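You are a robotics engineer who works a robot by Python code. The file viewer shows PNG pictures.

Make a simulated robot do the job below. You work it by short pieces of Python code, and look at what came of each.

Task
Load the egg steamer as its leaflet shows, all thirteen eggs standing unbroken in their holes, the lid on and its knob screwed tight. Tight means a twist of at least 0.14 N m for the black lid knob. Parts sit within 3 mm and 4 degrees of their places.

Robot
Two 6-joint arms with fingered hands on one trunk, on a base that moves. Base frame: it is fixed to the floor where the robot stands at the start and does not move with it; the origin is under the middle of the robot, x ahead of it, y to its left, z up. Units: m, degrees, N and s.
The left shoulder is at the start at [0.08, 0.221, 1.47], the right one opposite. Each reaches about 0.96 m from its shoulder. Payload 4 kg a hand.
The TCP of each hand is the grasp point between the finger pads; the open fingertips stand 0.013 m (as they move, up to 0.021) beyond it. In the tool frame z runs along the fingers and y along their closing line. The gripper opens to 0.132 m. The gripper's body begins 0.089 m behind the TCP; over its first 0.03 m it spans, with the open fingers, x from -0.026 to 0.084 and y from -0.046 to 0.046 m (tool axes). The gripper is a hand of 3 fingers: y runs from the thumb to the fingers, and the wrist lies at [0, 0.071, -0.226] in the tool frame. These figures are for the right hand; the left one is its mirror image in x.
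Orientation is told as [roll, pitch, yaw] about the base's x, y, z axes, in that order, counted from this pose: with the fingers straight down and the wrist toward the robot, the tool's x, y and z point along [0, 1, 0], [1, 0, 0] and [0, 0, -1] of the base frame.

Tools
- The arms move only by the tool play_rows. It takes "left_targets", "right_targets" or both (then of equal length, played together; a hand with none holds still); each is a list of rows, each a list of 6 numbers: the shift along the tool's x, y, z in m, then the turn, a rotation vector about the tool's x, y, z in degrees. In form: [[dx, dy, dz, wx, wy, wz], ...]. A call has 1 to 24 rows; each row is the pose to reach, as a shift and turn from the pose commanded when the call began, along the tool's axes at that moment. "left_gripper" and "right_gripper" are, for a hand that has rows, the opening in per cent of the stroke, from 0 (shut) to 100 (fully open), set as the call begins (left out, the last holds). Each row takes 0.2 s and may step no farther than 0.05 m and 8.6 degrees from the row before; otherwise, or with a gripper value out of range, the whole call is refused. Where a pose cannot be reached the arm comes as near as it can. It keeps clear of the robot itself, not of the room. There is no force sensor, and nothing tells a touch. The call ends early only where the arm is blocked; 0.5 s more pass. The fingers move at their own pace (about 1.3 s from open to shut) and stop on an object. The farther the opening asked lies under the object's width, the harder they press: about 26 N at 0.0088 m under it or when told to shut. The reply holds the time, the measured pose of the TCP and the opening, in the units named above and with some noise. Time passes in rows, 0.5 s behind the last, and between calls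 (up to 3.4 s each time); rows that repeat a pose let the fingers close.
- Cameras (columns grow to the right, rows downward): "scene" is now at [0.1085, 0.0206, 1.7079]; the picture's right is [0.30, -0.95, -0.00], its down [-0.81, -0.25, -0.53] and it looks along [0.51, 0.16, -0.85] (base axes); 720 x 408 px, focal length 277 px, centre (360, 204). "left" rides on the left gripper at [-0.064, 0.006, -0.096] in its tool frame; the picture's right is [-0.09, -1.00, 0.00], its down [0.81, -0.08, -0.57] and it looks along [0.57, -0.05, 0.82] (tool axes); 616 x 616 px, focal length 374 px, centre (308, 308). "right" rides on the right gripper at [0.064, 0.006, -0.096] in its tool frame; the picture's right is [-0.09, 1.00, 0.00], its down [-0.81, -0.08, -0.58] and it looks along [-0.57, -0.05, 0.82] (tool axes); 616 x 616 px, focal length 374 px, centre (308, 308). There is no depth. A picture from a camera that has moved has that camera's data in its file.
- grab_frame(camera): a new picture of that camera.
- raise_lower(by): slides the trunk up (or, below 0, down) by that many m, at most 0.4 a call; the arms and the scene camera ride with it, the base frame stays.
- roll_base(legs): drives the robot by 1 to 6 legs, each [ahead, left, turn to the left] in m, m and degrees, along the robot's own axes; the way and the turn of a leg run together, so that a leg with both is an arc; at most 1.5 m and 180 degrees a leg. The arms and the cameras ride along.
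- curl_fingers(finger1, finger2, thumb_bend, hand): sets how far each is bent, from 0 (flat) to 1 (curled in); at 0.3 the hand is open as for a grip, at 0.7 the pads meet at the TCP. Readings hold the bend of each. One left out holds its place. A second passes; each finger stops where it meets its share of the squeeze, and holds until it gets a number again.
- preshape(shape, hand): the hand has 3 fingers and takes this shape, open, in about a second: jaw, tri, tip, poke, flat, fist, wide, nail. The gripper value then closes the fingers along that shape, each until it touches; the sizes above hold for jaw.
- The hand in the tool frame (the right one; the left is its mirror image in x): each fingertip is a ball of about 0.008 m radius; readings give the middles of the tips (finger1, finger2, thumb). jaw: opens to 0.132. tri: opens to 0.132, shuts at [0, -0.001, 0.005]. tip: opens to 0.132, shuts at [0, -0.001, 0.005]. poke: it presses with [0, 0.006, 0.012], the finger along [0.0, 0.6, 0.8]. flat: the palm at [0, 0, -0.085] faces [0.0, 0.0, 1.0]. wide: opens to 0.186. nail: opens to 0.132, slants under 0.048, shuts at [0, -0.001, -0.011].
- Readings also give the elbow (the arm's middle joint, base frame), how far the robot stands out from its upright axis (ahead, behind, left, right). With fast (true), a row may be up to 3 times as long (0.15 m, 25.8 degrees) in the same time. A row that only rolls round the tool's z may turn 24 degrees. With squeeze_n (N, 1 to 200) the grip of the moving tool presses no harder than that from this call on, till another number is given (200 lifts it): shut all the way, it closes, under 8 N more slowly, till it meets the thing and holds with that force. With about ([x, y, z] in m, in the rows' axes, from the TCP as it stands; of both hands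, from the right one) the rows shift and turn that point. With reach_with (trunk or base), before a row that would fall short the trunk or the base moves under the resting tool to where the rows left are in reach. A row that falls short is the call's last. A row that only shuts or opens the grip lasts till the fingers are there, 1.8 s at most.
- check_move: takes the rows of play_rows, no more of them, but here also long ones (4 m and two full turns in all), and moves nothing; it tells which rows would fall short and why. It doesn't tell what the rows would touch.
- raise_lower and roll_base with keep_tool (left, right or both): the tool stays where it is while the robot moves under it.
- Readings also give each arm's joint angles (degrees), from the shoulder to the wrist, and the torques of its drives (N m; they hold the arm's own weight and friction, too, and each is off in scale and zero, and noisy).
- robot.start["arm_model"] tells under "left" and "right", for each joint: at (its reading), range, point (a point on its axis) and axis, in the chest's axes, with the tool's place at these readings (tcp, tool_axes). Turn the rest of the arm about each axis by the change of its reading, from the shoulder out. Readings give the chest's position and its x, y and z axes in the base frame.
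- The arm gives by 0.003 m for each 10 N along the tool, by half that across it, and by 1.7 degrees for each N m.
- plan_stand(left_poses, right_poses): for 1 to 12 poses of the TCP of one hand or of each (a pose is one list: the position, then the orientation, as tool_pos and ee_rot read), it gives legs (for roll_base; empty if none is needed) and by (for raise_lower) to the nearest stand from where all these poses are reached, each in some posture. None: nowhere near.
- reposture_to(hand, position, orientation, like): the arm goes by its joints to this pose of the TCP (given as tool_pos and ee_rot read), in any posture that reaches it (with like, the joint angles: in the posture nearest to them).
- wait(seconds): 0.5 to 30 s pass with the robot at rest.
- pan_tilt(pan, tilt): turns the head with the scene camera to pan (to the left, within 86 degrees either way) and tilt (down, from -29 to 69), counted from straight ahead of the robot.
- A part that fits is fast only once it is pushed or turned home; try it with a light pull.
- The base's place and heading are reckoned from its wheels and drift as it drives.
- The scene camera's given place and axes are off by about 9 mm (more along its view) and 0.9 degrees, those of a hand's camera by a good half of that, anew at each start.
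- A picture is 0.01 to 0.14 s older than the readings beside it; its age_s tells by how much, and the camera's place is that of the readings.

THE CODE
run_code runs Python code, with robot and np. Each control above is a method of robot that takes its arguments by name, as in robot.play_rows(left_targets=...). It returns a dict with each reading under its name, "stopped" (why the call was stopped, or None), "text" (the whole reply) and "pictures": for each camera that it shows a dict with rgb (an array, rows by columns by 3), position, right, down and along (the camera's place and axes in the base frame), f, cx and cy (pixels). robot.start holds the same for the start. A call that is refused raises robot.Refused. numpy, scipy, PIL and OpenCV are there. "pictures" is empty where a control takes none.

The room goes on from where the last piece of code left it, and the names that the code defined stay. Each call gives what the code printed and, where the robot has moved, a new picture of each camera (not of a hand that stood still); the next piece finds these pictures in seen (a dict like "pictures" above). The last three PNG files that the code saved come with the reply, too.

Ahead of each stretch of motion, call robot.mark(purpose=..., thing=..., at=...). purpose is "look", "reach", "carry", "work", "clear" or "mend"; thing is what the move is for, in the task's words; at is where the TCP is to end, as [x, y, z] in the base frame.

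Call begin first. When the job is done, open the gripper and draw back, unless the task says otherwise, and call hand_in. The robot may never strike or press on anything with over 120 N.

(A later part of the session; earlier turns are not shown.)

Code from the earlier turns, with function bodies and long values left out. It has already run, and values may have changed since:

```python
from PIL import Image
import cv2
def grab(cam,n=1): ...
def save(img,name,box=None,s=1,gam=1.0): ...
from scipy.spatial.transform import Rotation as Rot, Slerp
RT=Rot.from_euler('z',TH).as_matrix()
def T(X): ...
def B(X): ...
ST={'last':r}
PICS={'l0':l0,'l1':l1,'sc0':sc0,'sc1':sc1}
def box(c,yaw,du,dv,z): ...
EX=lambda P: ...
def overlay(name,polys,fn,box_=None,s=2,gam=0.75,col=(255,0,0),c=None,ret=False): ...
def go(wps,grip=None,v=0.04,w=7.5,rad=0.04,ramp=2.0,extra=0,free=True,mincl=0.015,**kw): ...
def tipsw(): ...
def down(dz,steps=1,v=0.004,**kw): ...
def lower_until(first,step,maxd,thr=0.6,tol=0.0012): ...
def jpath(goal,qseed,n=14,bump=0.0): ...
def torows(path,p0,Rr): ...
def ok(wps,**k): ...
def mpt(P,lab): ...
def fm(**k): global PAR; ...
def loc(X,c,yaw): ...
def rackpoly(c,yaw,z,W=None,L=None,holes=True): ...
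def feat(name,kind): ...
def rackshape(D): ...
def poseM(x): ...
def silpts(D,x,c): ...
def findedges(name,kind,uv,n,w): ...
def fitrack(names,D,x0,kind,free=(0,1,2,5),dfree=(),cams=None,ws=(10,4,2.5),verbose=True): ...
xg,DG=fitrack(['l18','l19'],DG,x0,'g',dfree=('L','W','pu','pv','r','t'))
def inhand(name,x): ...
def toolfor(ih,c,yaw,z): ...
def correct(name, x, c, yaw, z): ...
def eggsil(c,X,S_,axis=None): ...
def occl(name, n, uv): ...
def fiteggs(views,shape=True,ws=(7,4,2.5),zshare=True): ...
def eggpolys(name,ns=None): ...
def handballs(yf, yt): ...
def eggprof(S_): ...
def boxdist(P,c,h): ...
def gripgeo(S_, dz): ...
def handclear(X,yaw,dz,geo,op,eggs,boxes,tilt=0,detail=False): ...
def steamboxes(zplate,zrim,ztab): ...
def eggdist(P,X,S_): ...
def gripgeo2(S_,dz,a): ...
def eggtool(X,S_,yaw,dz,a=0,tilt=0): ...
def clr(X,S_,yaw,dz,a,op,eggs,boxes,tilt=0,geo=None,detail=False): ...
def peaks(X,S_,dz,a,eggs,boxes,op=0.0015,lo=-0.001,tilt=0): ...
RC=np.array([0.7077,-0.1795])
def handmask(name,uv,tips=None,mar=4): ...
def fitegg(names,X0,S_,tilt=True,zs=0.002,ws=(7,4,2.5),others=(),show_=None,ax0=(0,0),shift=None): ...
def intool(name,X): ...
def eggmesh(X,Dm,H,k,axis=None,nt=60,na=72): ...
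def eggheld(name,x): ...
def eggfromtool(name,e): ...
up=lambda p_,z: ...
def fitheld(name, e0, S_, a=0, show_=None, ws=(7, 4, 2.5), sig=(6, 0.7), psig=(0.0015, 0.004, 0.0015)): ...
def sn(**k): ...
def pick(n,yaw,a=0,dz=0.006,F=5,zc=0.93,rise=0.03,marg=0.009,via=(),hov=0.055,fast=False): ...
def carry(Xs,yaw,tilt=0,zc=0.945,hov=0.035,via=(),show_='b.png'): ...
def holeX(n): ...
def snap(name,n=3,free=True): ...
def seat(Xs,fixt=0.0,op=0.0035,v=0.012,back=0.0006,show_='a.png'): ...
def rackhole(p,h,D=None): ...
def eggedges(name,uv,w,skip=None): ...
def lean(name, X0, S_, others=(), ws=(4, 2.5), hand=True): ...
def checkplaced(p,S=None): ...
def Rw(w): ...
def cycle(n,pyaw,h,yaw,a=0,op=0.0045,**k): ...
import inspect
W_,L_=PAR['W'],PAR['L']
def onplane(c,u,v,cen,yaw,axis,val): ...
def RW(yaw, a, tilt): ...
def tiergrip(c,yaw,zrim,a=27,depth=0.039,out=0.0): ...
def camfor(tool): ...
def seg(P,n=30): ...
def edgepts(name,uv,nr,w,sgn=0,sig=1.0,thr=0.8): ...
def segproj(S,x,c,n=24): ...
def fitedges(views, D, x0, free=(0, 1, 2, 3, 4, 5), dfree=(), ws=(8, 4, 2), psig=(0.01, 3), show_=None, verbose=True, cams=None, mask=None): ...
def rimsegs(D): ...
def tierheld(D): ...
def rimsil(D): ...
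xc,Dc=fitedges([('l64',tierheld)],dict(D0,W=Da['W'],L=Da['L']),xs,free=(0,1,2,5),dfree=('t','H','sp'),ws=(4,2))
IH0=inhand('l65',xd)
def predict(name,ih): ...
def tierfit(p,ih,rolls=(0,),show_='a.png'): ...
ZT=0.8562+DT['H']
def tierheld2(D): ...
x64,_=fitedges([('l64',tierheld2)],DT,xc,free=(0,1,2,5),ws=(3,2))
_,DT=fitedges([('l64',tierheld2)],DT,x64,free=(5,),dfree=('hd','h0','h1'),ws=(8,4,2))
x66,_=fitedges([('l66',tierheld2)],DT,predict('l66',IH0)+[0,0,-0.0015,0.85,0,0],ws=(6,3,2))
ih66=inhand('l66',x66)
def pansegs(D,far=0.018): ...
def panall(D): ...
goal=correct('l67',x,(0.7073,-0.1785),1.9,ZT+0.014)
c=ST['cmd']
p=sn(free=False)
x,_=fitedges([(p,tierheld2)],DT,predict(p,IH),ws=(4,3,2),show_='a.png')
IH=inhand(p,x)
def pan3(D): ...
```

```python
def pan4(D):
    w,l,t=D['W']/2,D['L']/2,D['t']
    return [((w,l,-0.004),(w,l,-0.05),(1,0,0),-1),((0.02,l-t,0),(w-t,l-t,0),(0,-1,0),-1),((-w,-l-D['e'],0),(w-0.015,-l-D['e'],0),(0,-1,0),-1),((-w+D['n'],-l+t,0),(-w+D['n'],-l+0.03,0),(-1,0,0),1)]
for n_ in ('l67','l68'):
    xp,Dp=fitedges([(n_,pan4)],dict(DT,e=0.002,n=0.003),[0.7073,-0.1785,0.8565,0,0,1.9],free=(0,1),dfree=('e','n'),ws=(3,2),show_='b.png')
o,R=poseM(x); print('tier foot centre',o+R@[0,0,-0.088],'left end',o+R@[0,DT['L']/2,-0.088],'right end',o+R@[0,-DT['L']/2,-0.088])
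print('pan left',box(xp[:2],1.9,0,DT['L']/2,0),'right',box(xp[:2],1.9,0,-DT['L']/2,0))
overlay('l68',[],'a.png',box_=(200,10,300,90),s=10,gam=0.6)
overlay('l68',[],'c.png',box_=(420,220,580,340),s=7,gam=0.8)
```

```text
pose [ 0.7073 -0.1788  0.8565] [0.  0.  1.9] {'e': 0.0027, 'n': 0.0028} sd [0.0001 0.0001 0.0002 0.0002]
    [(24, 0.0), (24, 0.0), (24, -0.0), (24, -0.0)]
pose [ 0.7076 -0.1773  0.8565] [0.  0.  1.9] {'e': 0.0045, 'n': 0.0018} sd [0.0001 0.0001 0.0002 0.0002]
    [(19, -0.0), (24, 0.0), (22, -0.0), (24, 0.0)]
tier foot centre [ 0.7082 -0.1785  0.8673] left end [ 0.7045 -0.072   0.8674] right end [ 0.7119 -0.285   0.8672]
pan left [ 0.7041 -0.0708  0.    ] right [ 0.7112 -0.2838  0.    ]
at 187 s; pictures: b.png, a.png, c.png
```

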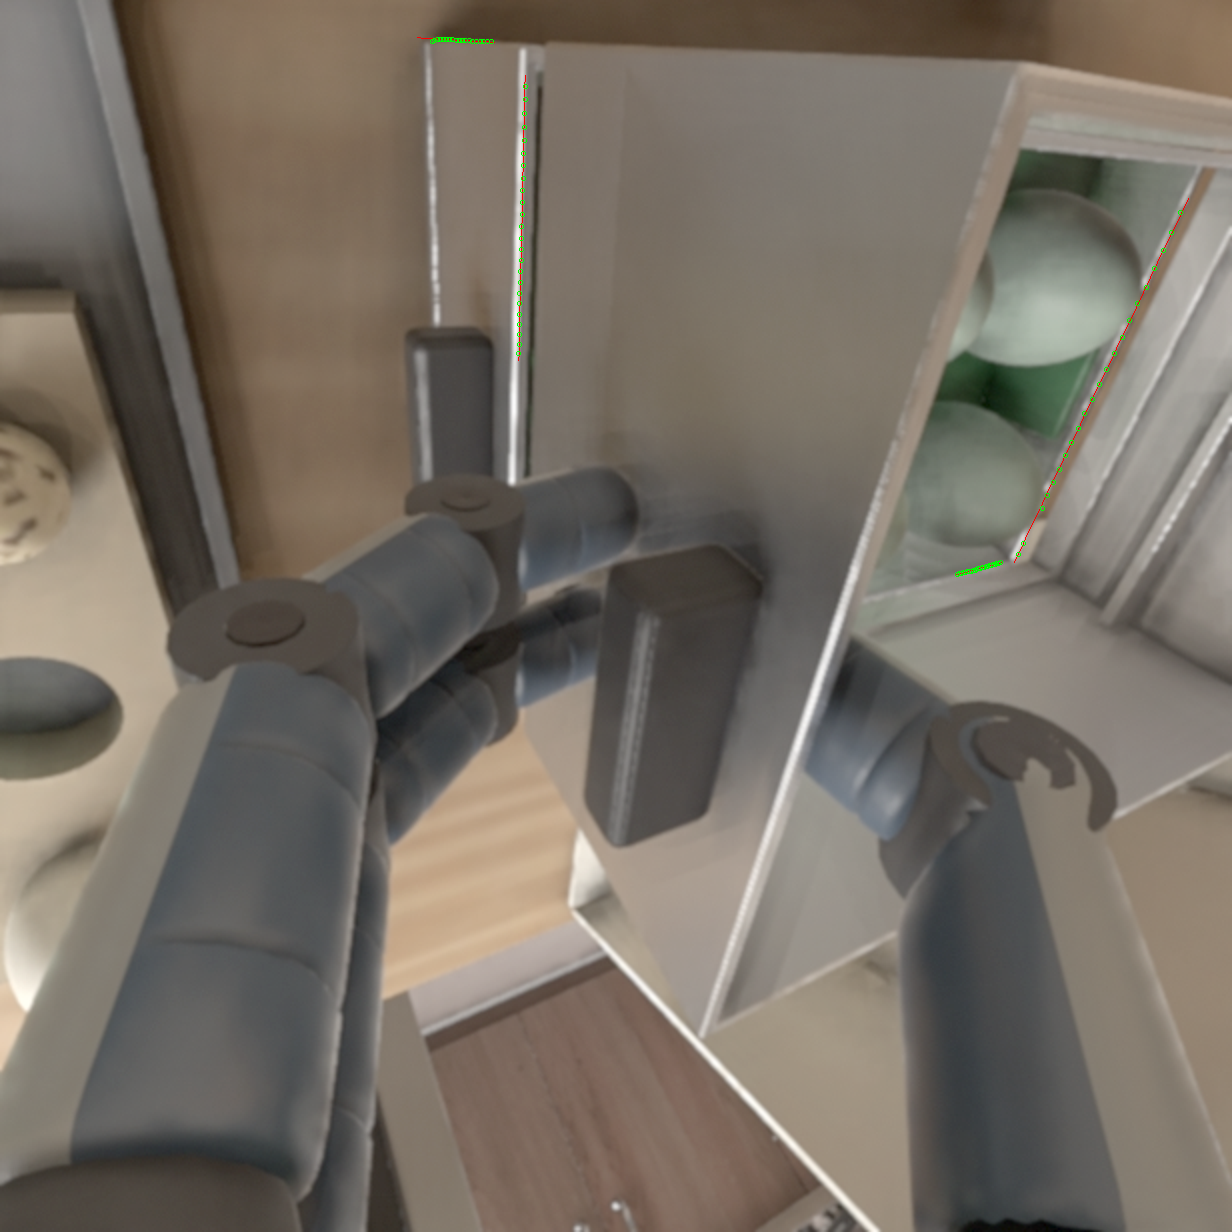

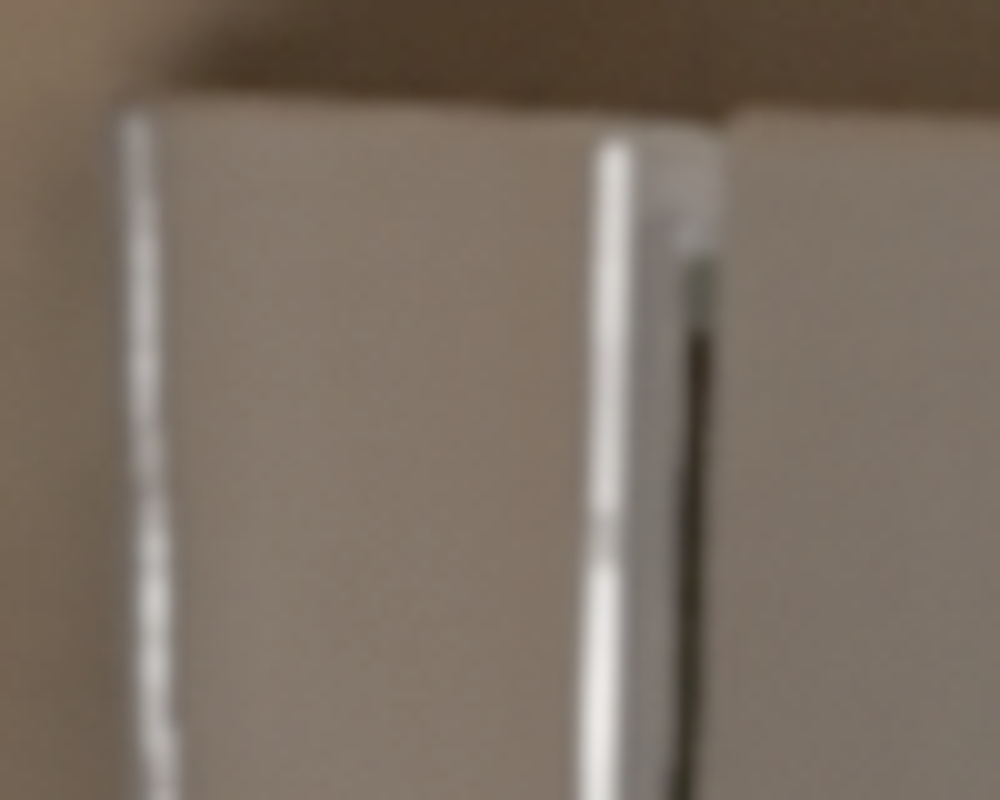

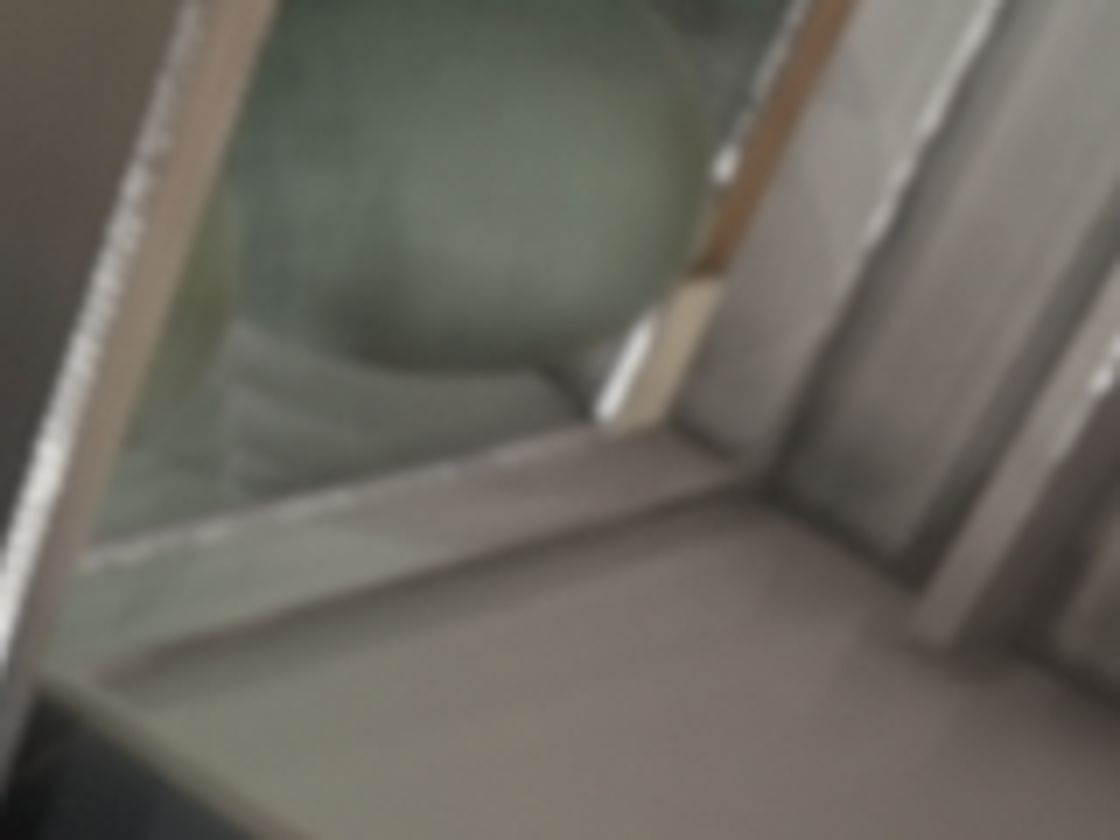

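```python
c=ST['cmd']; d=B([-0.0006,-0.0006,0]); t0=np.array(ST['last']['left_joint torques'])
r=go([(c[0]+d+[0,0,-0.002],c[1]),(c[0]+d+[0,0,-0.011],c[1])],v=0.004,rad=0.001,free=False); print((np.array(r['left_joint torques'])-t0).round(2))
p=sn(free=False); print(p)
x,_=fitedges([(p,tierheld2)],DT,predict(p,IH),ws=(5,3,2),show_='a.png'); ih2=inhand(p,x); print('turn in hand',Rot.from_matrix(IH[1].T@ih2[1]).as_rotvec(degrees=True).round(2),((ih2[0]-IH[0])*1000).round(1))
```

```text
rows 5 err 0.0 leaflet clear 0.137 jump 1 qend [ 14.  13.   0.  90.  66. -86. 106.] min [ 14.  13.   0.  90.  66. -87. 106.] max [ 14.  13.   0.  92.  66. -86. 107.]
t 188.9 TCP(table) [ 0.7052 -0.0701  0.9092] rpy(table) [-0.1 27.8 91.9] w 0.0023 q [14.5, 12.3, 0.0, 91.0, 66.3, -86.4, 105.7] chest z 1.3934
  meas-cmd mm [-0.9  0.4  1. ] deg [0.04 0.21 0.07] tips [[-0.0115, 0.0073, 0.0039], [0.0118, 0.0069, 0.0051], [-0.0006, -0.0099, 0.0037]] tq [0.17, 14.42, -0.34, 7.66, 1.72, 0.49, -0.05]
[ 0.77  0.68  0.04  0.05  0.01 -0.09  0.06]
l69
pose [ 0.7081 -0.1786  0.9456] [-0.19  0.19  1.74] {} sd [0.0001 0.     0.0001 0.0316 0.0388 0.0522]
    [(24, -0.3), (14, -0.1), (20, 0.1), (18, -0.2), (24, 0.2), (23, 0.2), (24, -0.3), (14, 0.0), (24, -0.2), (24, -0.0), (24, -0.0)]
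turn in hand [-0.2  -0.06 -0.17] [ 0.4 -0.  -0.5]
at 189 s; pictures: scene, left, a.png
```

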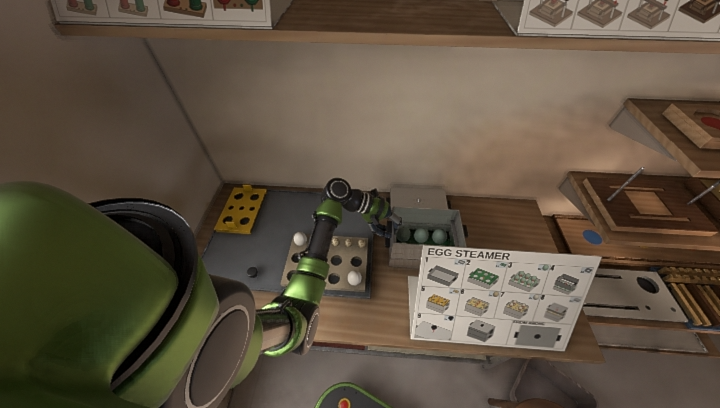

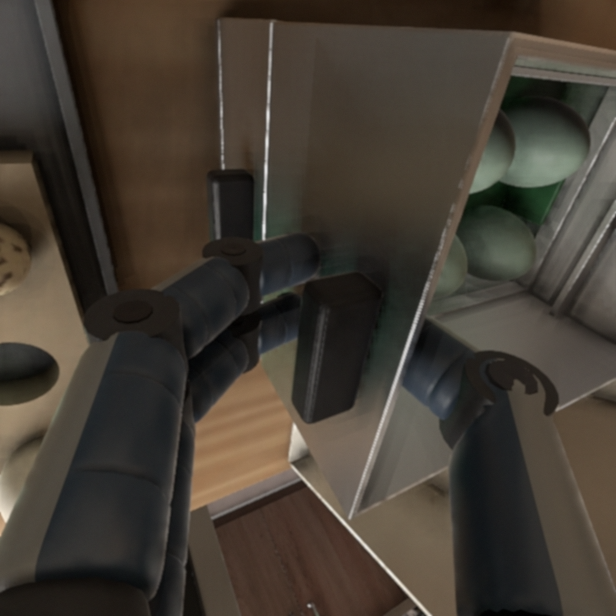

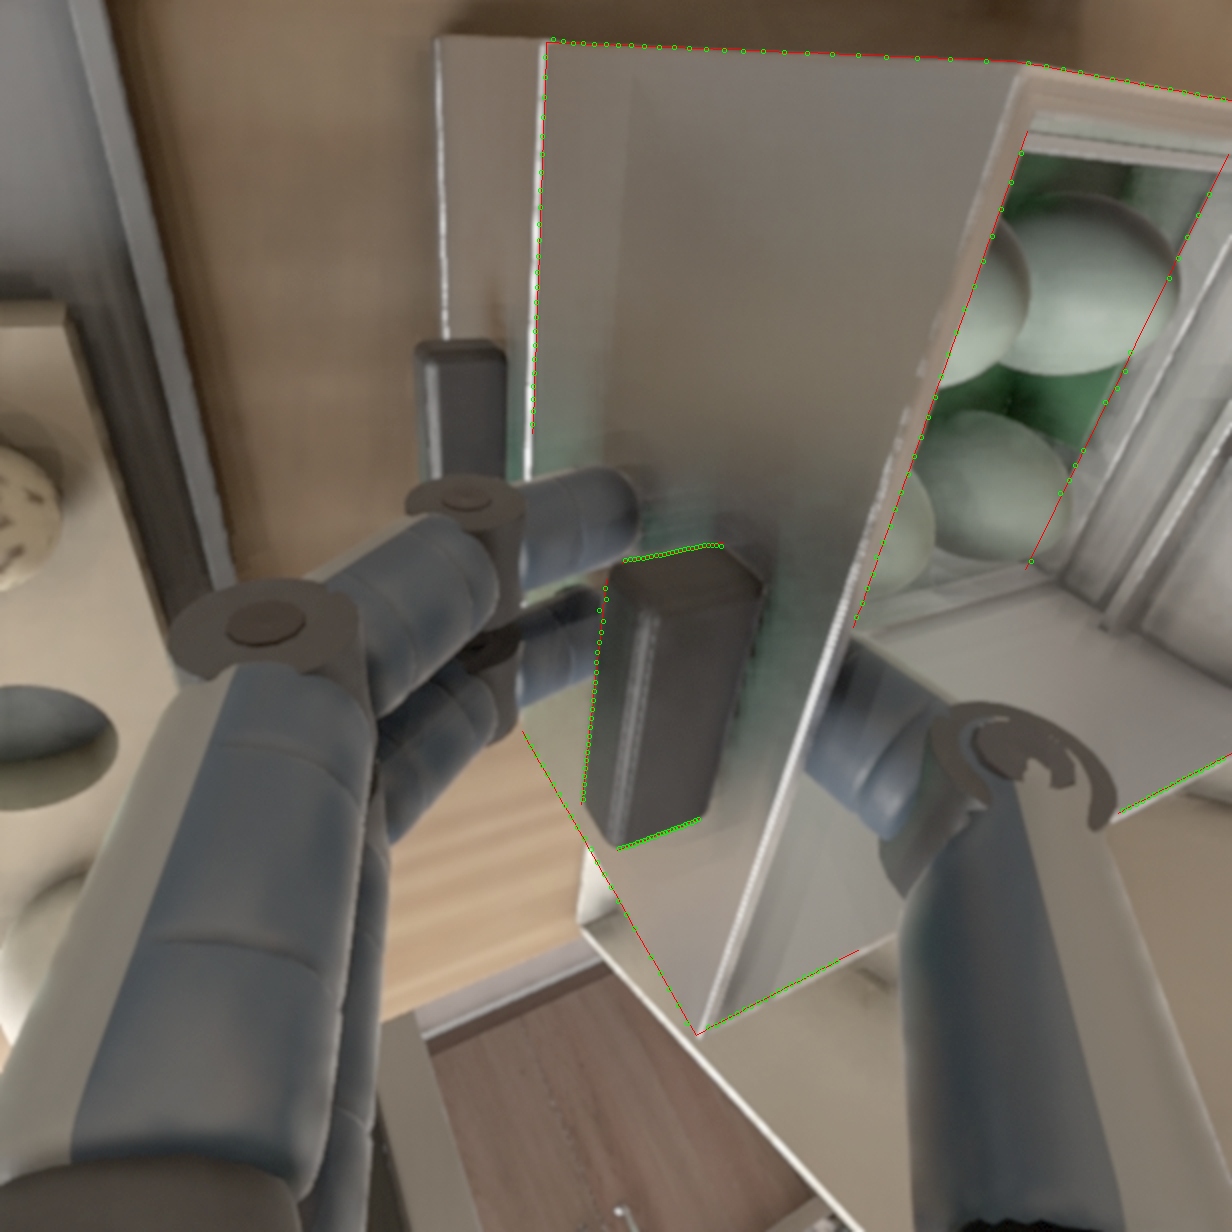

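```python
IH=ih2; r=down(0.0058,v=0.003); print((np.array(r['left_joint torques'])-t0).round(2))
p=sn(free=False); print(p)
x,_=fitedges([(p,tierheld2)],DT,predict(p,IH),ws=(5,3,2)); ih2=inhand(p,x); print('turn in hand',Rot.from_matrix(IH[1].T@ih2[1]).as_rotvec(degrees=True).round(2),((ih2[0]-IH[0])*1000).round(1))
overlay(p,[],'a.png',box_=(200,10,300,90),s=10,gam=0.6)
s_=grab('scene',8); save(s_['rgb'],'b.png',box=(370,180,490,280),s=9,gam=0.7)
```

```text
rows 4 err 0.0 leaflet clear 0.14 jump 1 qend [ 14.  13.   0.  90.  66. -86. 105.] min [ 14.  13.   0.  90.  66. -86. 105.] max [ 14.  13.   0.  90.  66. -86. 106.]
t 190.1 TCP(table) [ 0.7047 -0.0696  0.9044] rpy(table) [-0.3 27.8 92. ] w 0.0026 q [14.6, 12.3, 0.0, 90.2, 66.4, -86.1, 104.9] chest z 1.3935
  meas-cmd mm [-1.5  0.9  2. ] deg [0.05 0.04 0.27] tips [[-0.0115, 0.0073, 0.0039], [0.0117, 0.0063, 0.0045], [-0.0006, -0.0099, 0.0037]] tq [-0.7, 12.72, -0.2, 5.69, 0.69, 0.67, -0.25]
[-0.1  -1.02  0.18 -1.92 -1.02  0.09 -0.14]
l70
pose [ 0.7076 -0.1788  0.942 ] [-0.79  0.03  1.74] {} sd [0.0001 0.0001 0.0001 0.0435 0.0486 0.0536]
    [(24, 0.0), (13, -0.0), (11, 0.7), (16, -0.2), (24, 0.0), (24, -0.1), (14, -0.9), (9, -2.0), (24, -0.1), (24, 0.1), (24, -0.1)]
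turn in hand [-0.6  -0.04 -0.14] [ 0.3 -0.7 -1.4]
at 190 s; pictures: scene, left, a.png, b.png
```

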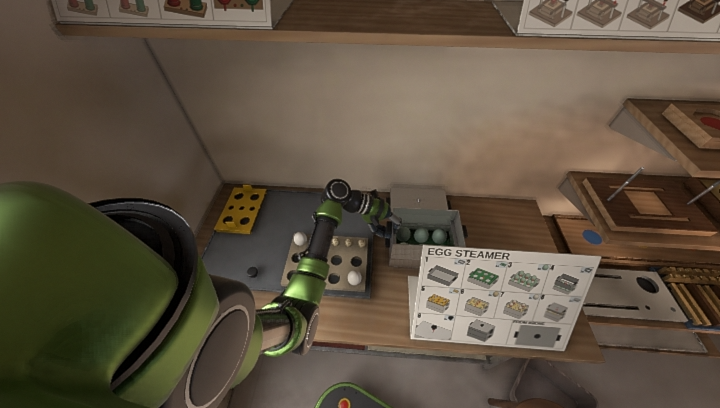

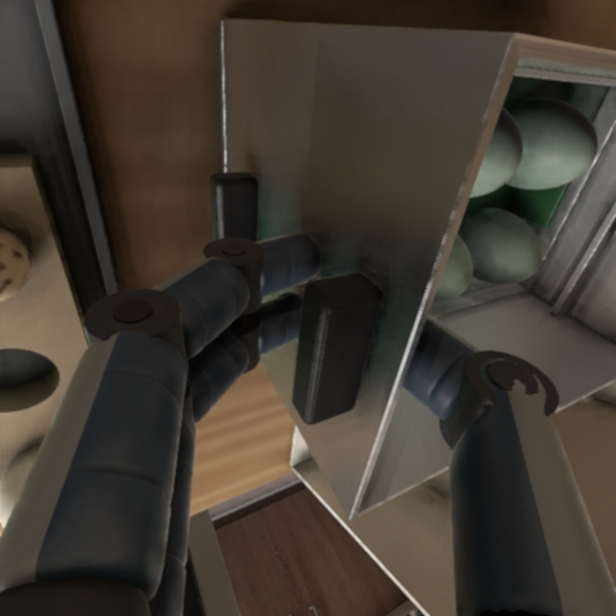

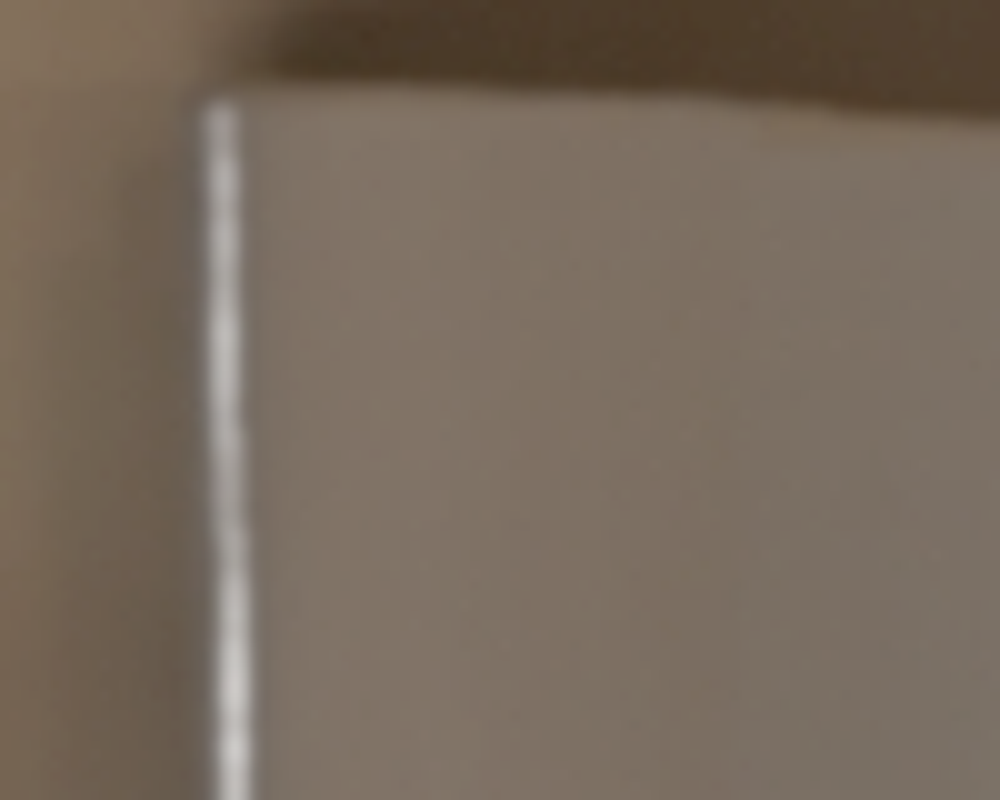

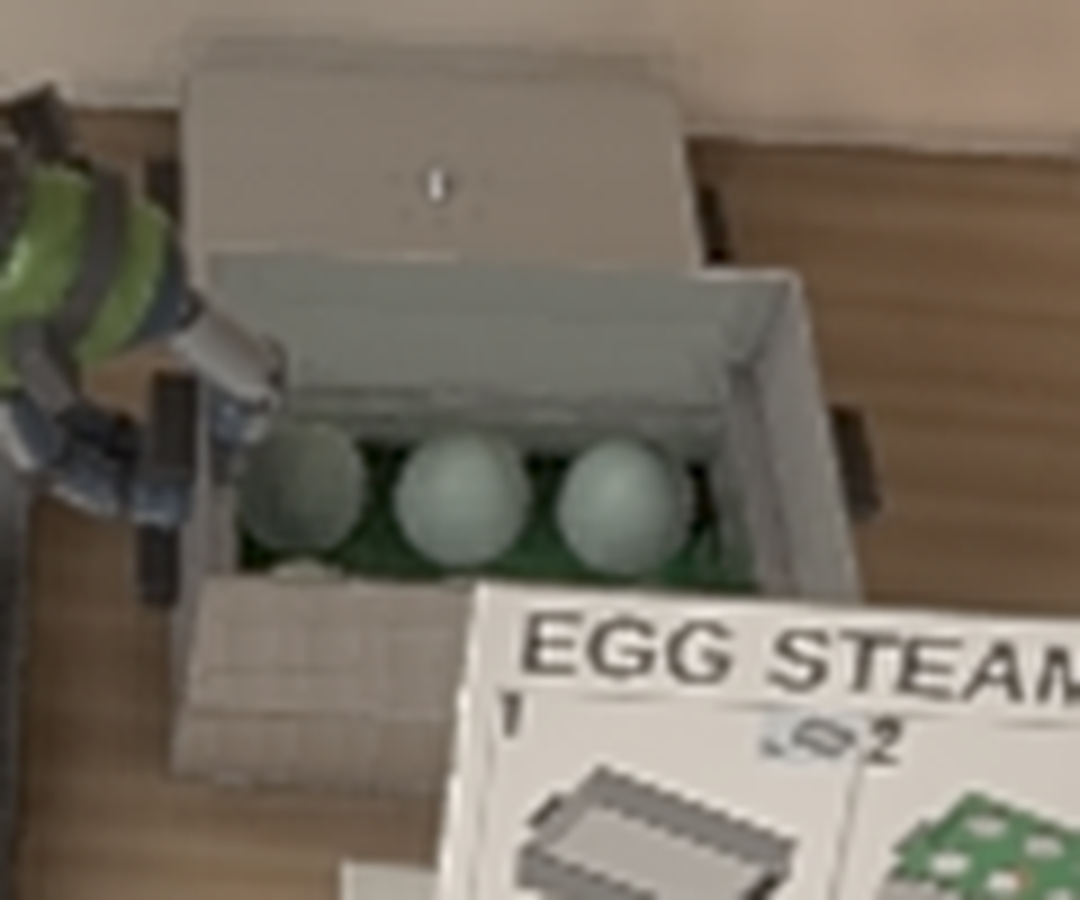

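```python
o,R=poseM(x); piv=B(o+R@[0,DT['L']/2,-DT['H']]); dR=Rot.from_rotvec(RT@R[:,0]*np.radians(0.8)).as_matrix(); c=ST['cmd']
g1=(piv+dR@(c[0]-piv)+[0,0,0.0004],dR@c[1])
r=go([g1],v=0.003,w=0.4,free=False,ramp=1)
robot.mark(purpose='clear',thing='tier',at=list(map(float,g1[0]+[0,0,0.11])))
c=ST['cmd']; r=go([(c[0]+B([0,0.001,0.0005]),c[1])],grip=36.5,free=False,ramp=1)
p=sn(); print(p)
def tiertop(D): S=tierheld2(D); return S[:6]+S[8:]
x,_=fitedges([(p,tiertop)],DT,[0.7076,-0.1788,0.9407,0,0,1.74],ws=(6,3,2),show_='a.png')
Rz=Rot.from_euler('z',1.8,degrees=True).as_matrix(); print('tips rel. wall',((tipsw()-box(x[:2],1.8,0,L_/2-0.0015,x[2]))@Rz).round(4))
```

```text
rows 4 err 0.0 leaflet clear 0.14 jump 1 qend [ 14.  13.   0.  90.  65. -86. 105.] min [ 14.  13.   0.  89.  65. -86. 105.] max [ 14.  13.   0.  90.  66. -86. 105.]
t 190.9 TCP(table) [ 0.7046 -0.0699  0.9044] rpy(table) [-0.3 27.3 92. ] w 0.0025 q [14.3, 12.3, 0.0, 90.6, 65.6, -86.1, 105.3] chest z 1.3934
  meas-cmd mm [-1.5  1.2  1.5] deg [-0.25  0.03  0.27] tips [[-0.0115, 0.0073, 0.0039], [0.0117, 0.0063, 0.0045], [-0.0006, -0.0099, 0.0037]] tq [-0.87, 11.03, -0.72, 5.81, 0.78, -0.13, 0.15]
rows 2 err 0.0 leaflet clear 0.141 jump 1 qend [ 14.  13.   0.  90.  65. -86. 106.] min [ 14.  13.   0.  90.  65. -86. 106.] max [ 14.  13.   0.  90.  65. -86. 106.]
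t 192.7 TCP(table) [ 0.7041 -0.0703  0.9034] rpy(table) [-0.3 27.2 92. ] w 0.0472 q [14.3, 12.2, 0.0, 90.5, 65.6, -86.1, 105.2] chest z 1.3934
  meas-cmd mm [-2.1 -0.2  0. ] deg [-0.15  0.03  0.27] tips [[-0.0117, 0.032, 0.0047], [0.0118, 0.0326, 0.0061], [0.0002, -0.0326, 0.0034]] tq [-0.12, 12.98, -0.25, 6.51, 0.9, 0.09, -0.07]
l71
pose [ 0.707  -0.1798  0.9422] [-0.46  0.01  1.57] {} sd [0.0001 0.0001 0.0002 0.0763 0.045  0.0589]
    [(24, -0.1), (11, -0.1), (9, 0.3), (8, -0.3), (24, 0.2), (23, 0.0), (24, -0.3), (24, -0.1), (24, -0.3)]
tips rel. wall [[ 0.0121  0.0307 -0.0576]
 [-0.0114  0.0305 -0.0592]
 [ 0.0004 -0.0262 -0.027 ]]
at 193 s; pictures: scene, left, a.png
```

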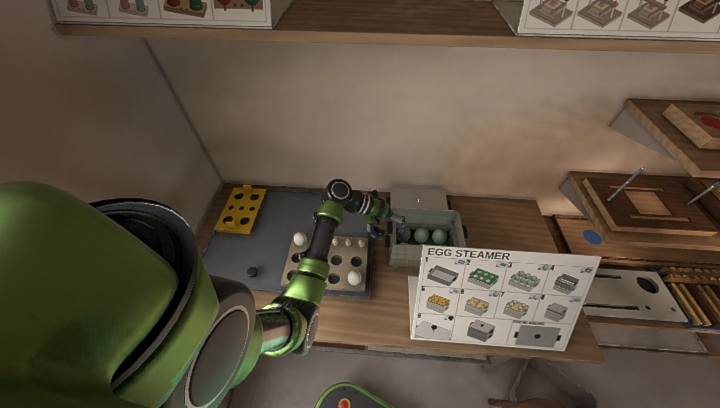

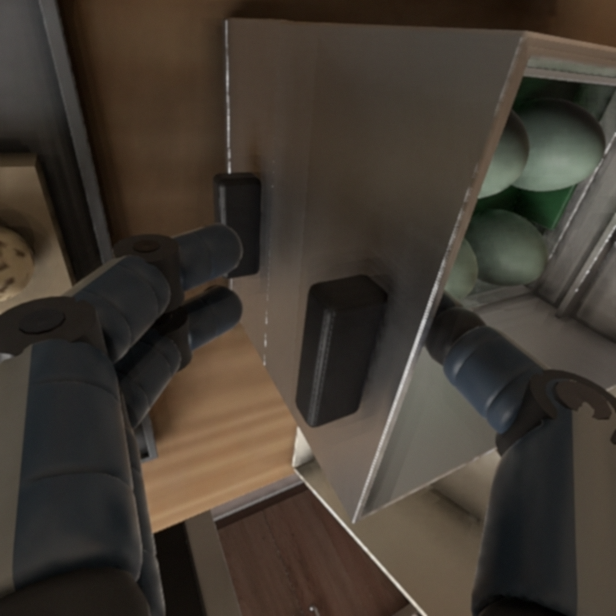

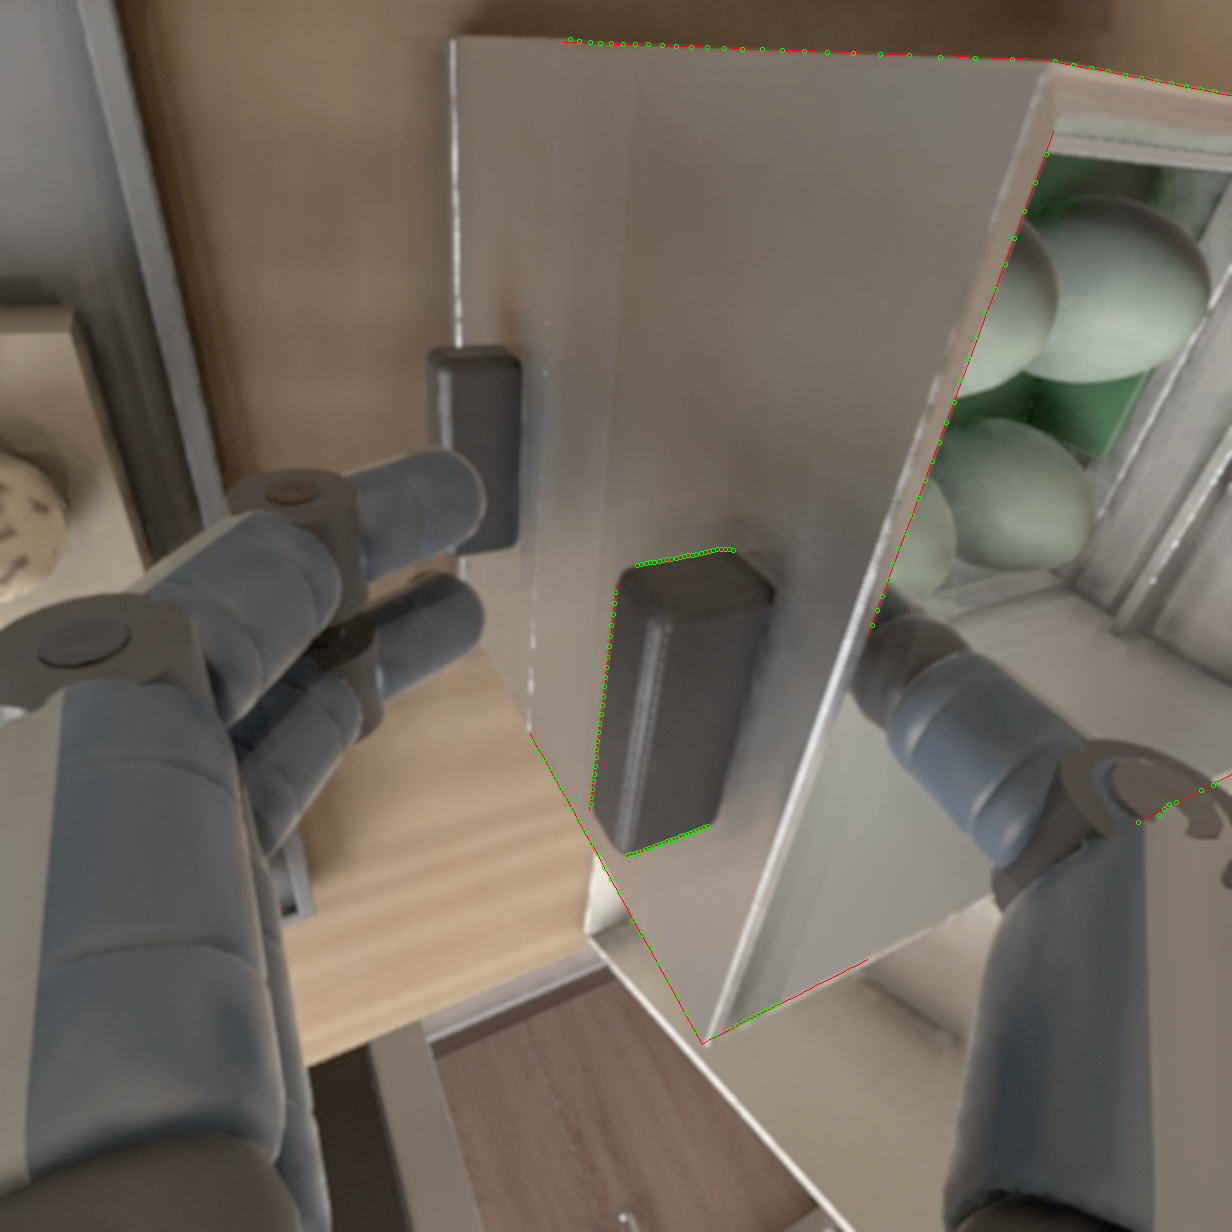

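```python
c=ST['cmd']; r=go([(c[0]+B([0,0.0015,0.135]),c[1])],v=0.03,ramp=2.5)
p=sn(); print(p)
def rimout(D):
    w,l,t,H=D['W']/2,D['L']/2,D['t'],D['H']
    return [((w,-l,0),(w,l,0),(1,0,0),0),((-w,-l,0),(-w,l,0),(-1,0,0),0),((-w,-l,0),(w,-l,0),(0,-1,0),0),((-w+t,l-t,0),(w-t,l-t,0),(0,-1,0),0),((w,l,0),(w,l,-0.135),(1,0,0),0)]
x,D=fitedges([(p,rimout)],DT,[0.7074,-0.1793,0.9407,0,0,1.7],free=(0,1,2,5),dfree=('L',),ws=(4,2),show_='a.png')
x,D=fitedges([(p,rimout)],dict(DT,L=0.2145),[0.7074,-0.1793,0.9407,0,0,1.7],ws=(4,2))
checkplaced(p)
```

```text
rows 8 err 0.0 leaflet clear 0.129 jump 3 qend [ 14.  19.   0. 105.  66. -95. 125.] min [ 14.  13.   0.  91.  65. -95. 106.] max [ 14.  19.   0. 105.  66. -87. 125.]
t 194.8 TCP(table) [ 0.7055 -0.0682  1.0401] rpy(table) [-0.3 27.2 92. ] w 0.0472 q [14.5, 18.3, 0.0, 106.0, 65.9, -95.2, 124.7] chest z 1.3934
  meas-cmd mm [-0.6  0.4  1.7] deg [-0.15  0.03  0.27] tips [[-0.0117, 0.032, 0.0047], [0.0118, 0.0326, 0.0061], [0.0002, -0.0326, 0.0034]] tq [-0.41, 13.97, -0.58, 5.63, 0.84, 0.35, -0.01]
l72
pose [ 0.7088 -0.1813  0.939 ] [0.   0.   1.82] {'L': 0.2175} sd [0.0001 0.0003 0.0003 0.0472 0.0004]
    [(24, -0.1), (11, 0.0), (23, -0.1), (14, -0.0), (24, 0.2)]
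pose [ 0.7088 -0.1799  0.9397] [-0.64 -0.03  1.8 ] {} sd [0.0001 0.0002 0.0002 0.0949 0.1038 0.0526]
    [(24, -0.1), (12, 0.0), (23, -0.1), (12, -0.0), (24, 0.2)]
    FR lean -2.3 +- 1.3 about [-0.13 -0.99] at [ 0.743  -0.2432  0.8444]
    NR lean -1.6 +- 0.9 about [-0.37 -0.93] at [ 0.6785 -0.2445  0.8457]
    FM lean 0.1 +- 0.8 about [-0.19 -0.98] at [ 0.7412 -0.1795  0.8462]
    NM lean 0.0 +- 0.8 about [-0.49 -0.87] at [ 0.6763 -0.1825  0.8442]
    NL lean -0.2 +- 1.3 about [-0.68 -0.73] at [ 0.6744 -0.1203  0.8436]
    FL lean -1.5 +- 1.1 about [-0.3  -0.95] at [ 0.7394 -0.117   0.847 ]
at 195 s; pictures: scene, left, a.png
```

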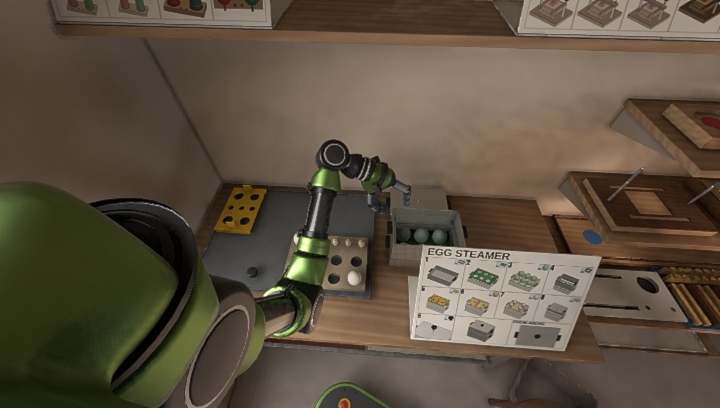

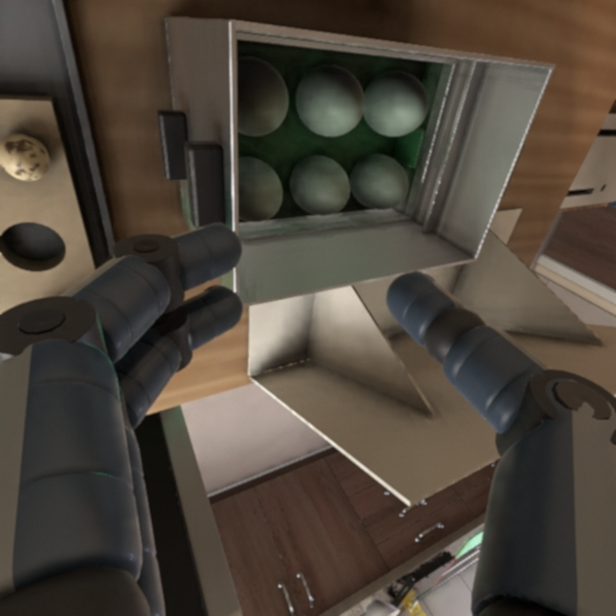

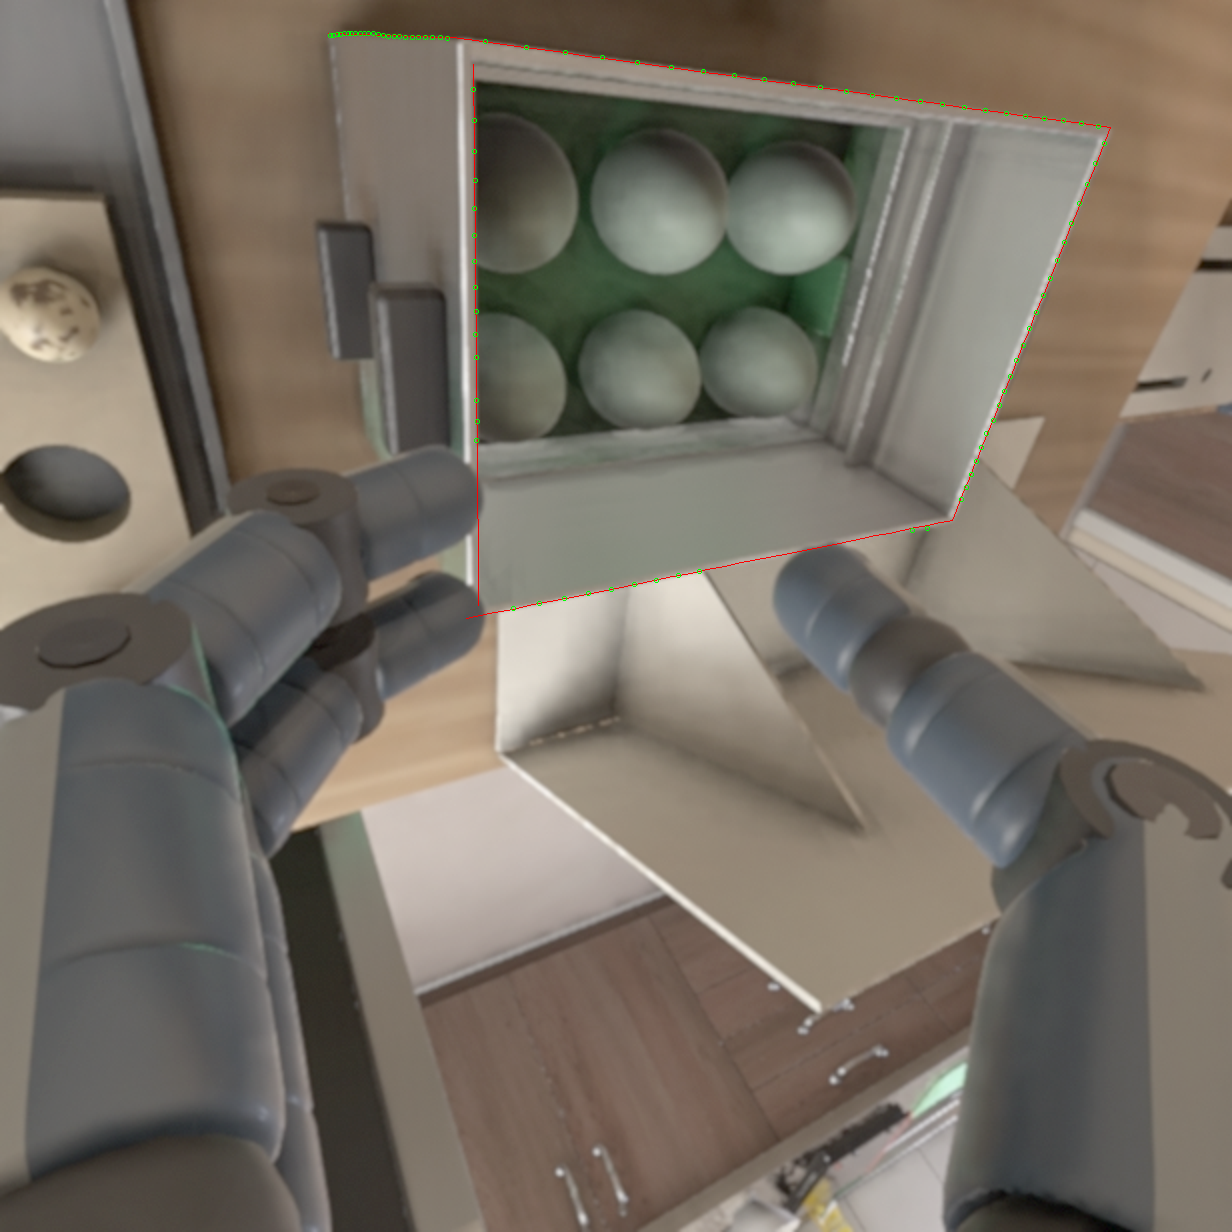

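```python
ims=[]
for k in range(18,27):
    n='l%d'%k; P_=PICS[n]; print(n,T(P_['tool'][0]).round(4),P_['tips'])
    ims.append(cv2.resize((255*(P_['rgb']/255.)**0.7).astype(np.uint8),(460,460),interpolation=cv2.INTER_AREA))
Image.fromarray(np.vstack([np.hstack(ims[i:i+3]) for i in (0,3,6)])).save('a.png')
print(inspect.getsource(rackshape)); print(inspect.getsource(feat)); print(DG['holes'](DG))
overlay('l0',[],'b.png',box_=(220,420,430,610),s=6,gam=0.7)
print(ST['last']['text'])
```

```text
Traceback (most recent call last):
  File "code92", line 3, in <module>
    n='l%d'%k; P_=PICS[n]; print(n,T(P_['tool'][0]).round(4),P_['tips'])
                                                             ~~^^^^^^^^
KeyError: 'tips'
at 195 s; pictures: none, as the robot has not moved
```

```python
ims=[]
for k in range(18,27):
    n='l%d'%k; P_=PICS[n]; print(n,T(P_['tool'][0]).round(4),P_.get('tips'))
    ims.append(cv2.resize((255*(P_['rgb']/255.)**0.7).astype(np.uint8),(460,460),interpolation=cv2.INTER_AREA))
Image.fromarray(np.vstack([np.hstack(ims[i:i+3]) for i in (0,3,6)])).save('a.png')
print(DG['holes'](DG))
overlay('l0',[],'b.png',box_=(220,420,430,610),s=6,gam=0.7)
print(ST['last']['text'])
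```

```text
l18 [0.7147 0.3507 0.9392] None
l19 [0.7145 0.3513 0.8501] None
l20 [0.7147 0.3514 0.85  ] None
l21 [0.7142 0.351  0.8693] None
l22 [ 0.7075 -0.1804  0.9167] None
l23 [ 0.7084 -0.1804  0.9169] None
l24 [ 0.7077 -0.1771  0.8864] None
l25 [ 0.7087 -0.1799  0.8557] None
l26 [ 0.6994 -0.1298  0.9715] None
[(np.float64(-0.0623539157235638), np.float64(-0.0321683818673505), np.float64(0.02002244806492867)), (np.float64(-0.0623539157235638), np.float64(0.0321683818673505), np.float64(0.02002244806492867)), (np.float64(0.0), np.float64(-0.0321683818673505), np.float64(0.02002244806492867)), (np.float64(0.0), np.float64(0.0321683818673505), np.float64(0.02002244806492867)), (np.float64(0.0623539157235638), np.float64(-0.0321683818673505), np.float64(0.02002244806492867)), (np.float64(0.0623539157235638), np.float64(0.0321683818673505), np.float64(0.02002244806492867))]
clock: 194.8
left_tool_pos: [0.7086, 0.0183, 1.0401]
left_ee_rot: [-0.3, 27.2, 99.0]
left_width: 0.0472
left_shape: jaw
left_bend: [0.56, 0.56, 0.56]
left_fingertips: [[-0.0117, 0.032, 0.0047], [0.0118, 0.0326, 0.0061], [0.0002, -0.0326, 0.0034]]
left_joint angles: [14.5, 18.3, 0.0, 106.0, 65.9, -95.2, 124.7]
left_joint torques: [-0.41, 13.97, -0.58, 5.63, 0.84, 0.35, -0.01]
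left_elbow: [0.373, 0.1861, 1.049]
right_tool_pos: [0.4203, -0.8029, 0.9757]
right_ee_rot: [0.1, 0.0, -14.9]
right_width: 0.1318
right_shape: jaw
right_bend: [0.3, 0.3, 0.3]
right_fingertips: [[0.0121, 0.0741, 0.005], [-0.0127, 0.0744, 0.0048], [0.0003, -0.0751, 0.0037]]
right_joint angles: [41.8, 63.8, 0.0, 22.6, -28.3, -115.6, -47.5]
right_joint torques: [-1.16, 34.08, 0.61, 6.83, -0.51, -0.43, 0.09]
right_elbow: [0.2962, -0.5354, 1.2621]
left joints allow a turn about the tool's z of: [30.0, -50.0]
trunk travel left (down, up): [-0.647, 0.193]
robot x, y, heading: [0.0847, -0.0059, -14.8]
stands out: [0.667, 0.29, 0.392, 0.74]
chest position: [0.0898, -0.0093, 1.3934]
chest axes: [[0.9664, -0.2571, -0.003], [0.2571, 0.9664, 0.0011], [0.0026, -0.0019, 1.0]]
head pan, tilt: [27.0, 50.0]
at 195 s; pictures: a.png, b.png
```

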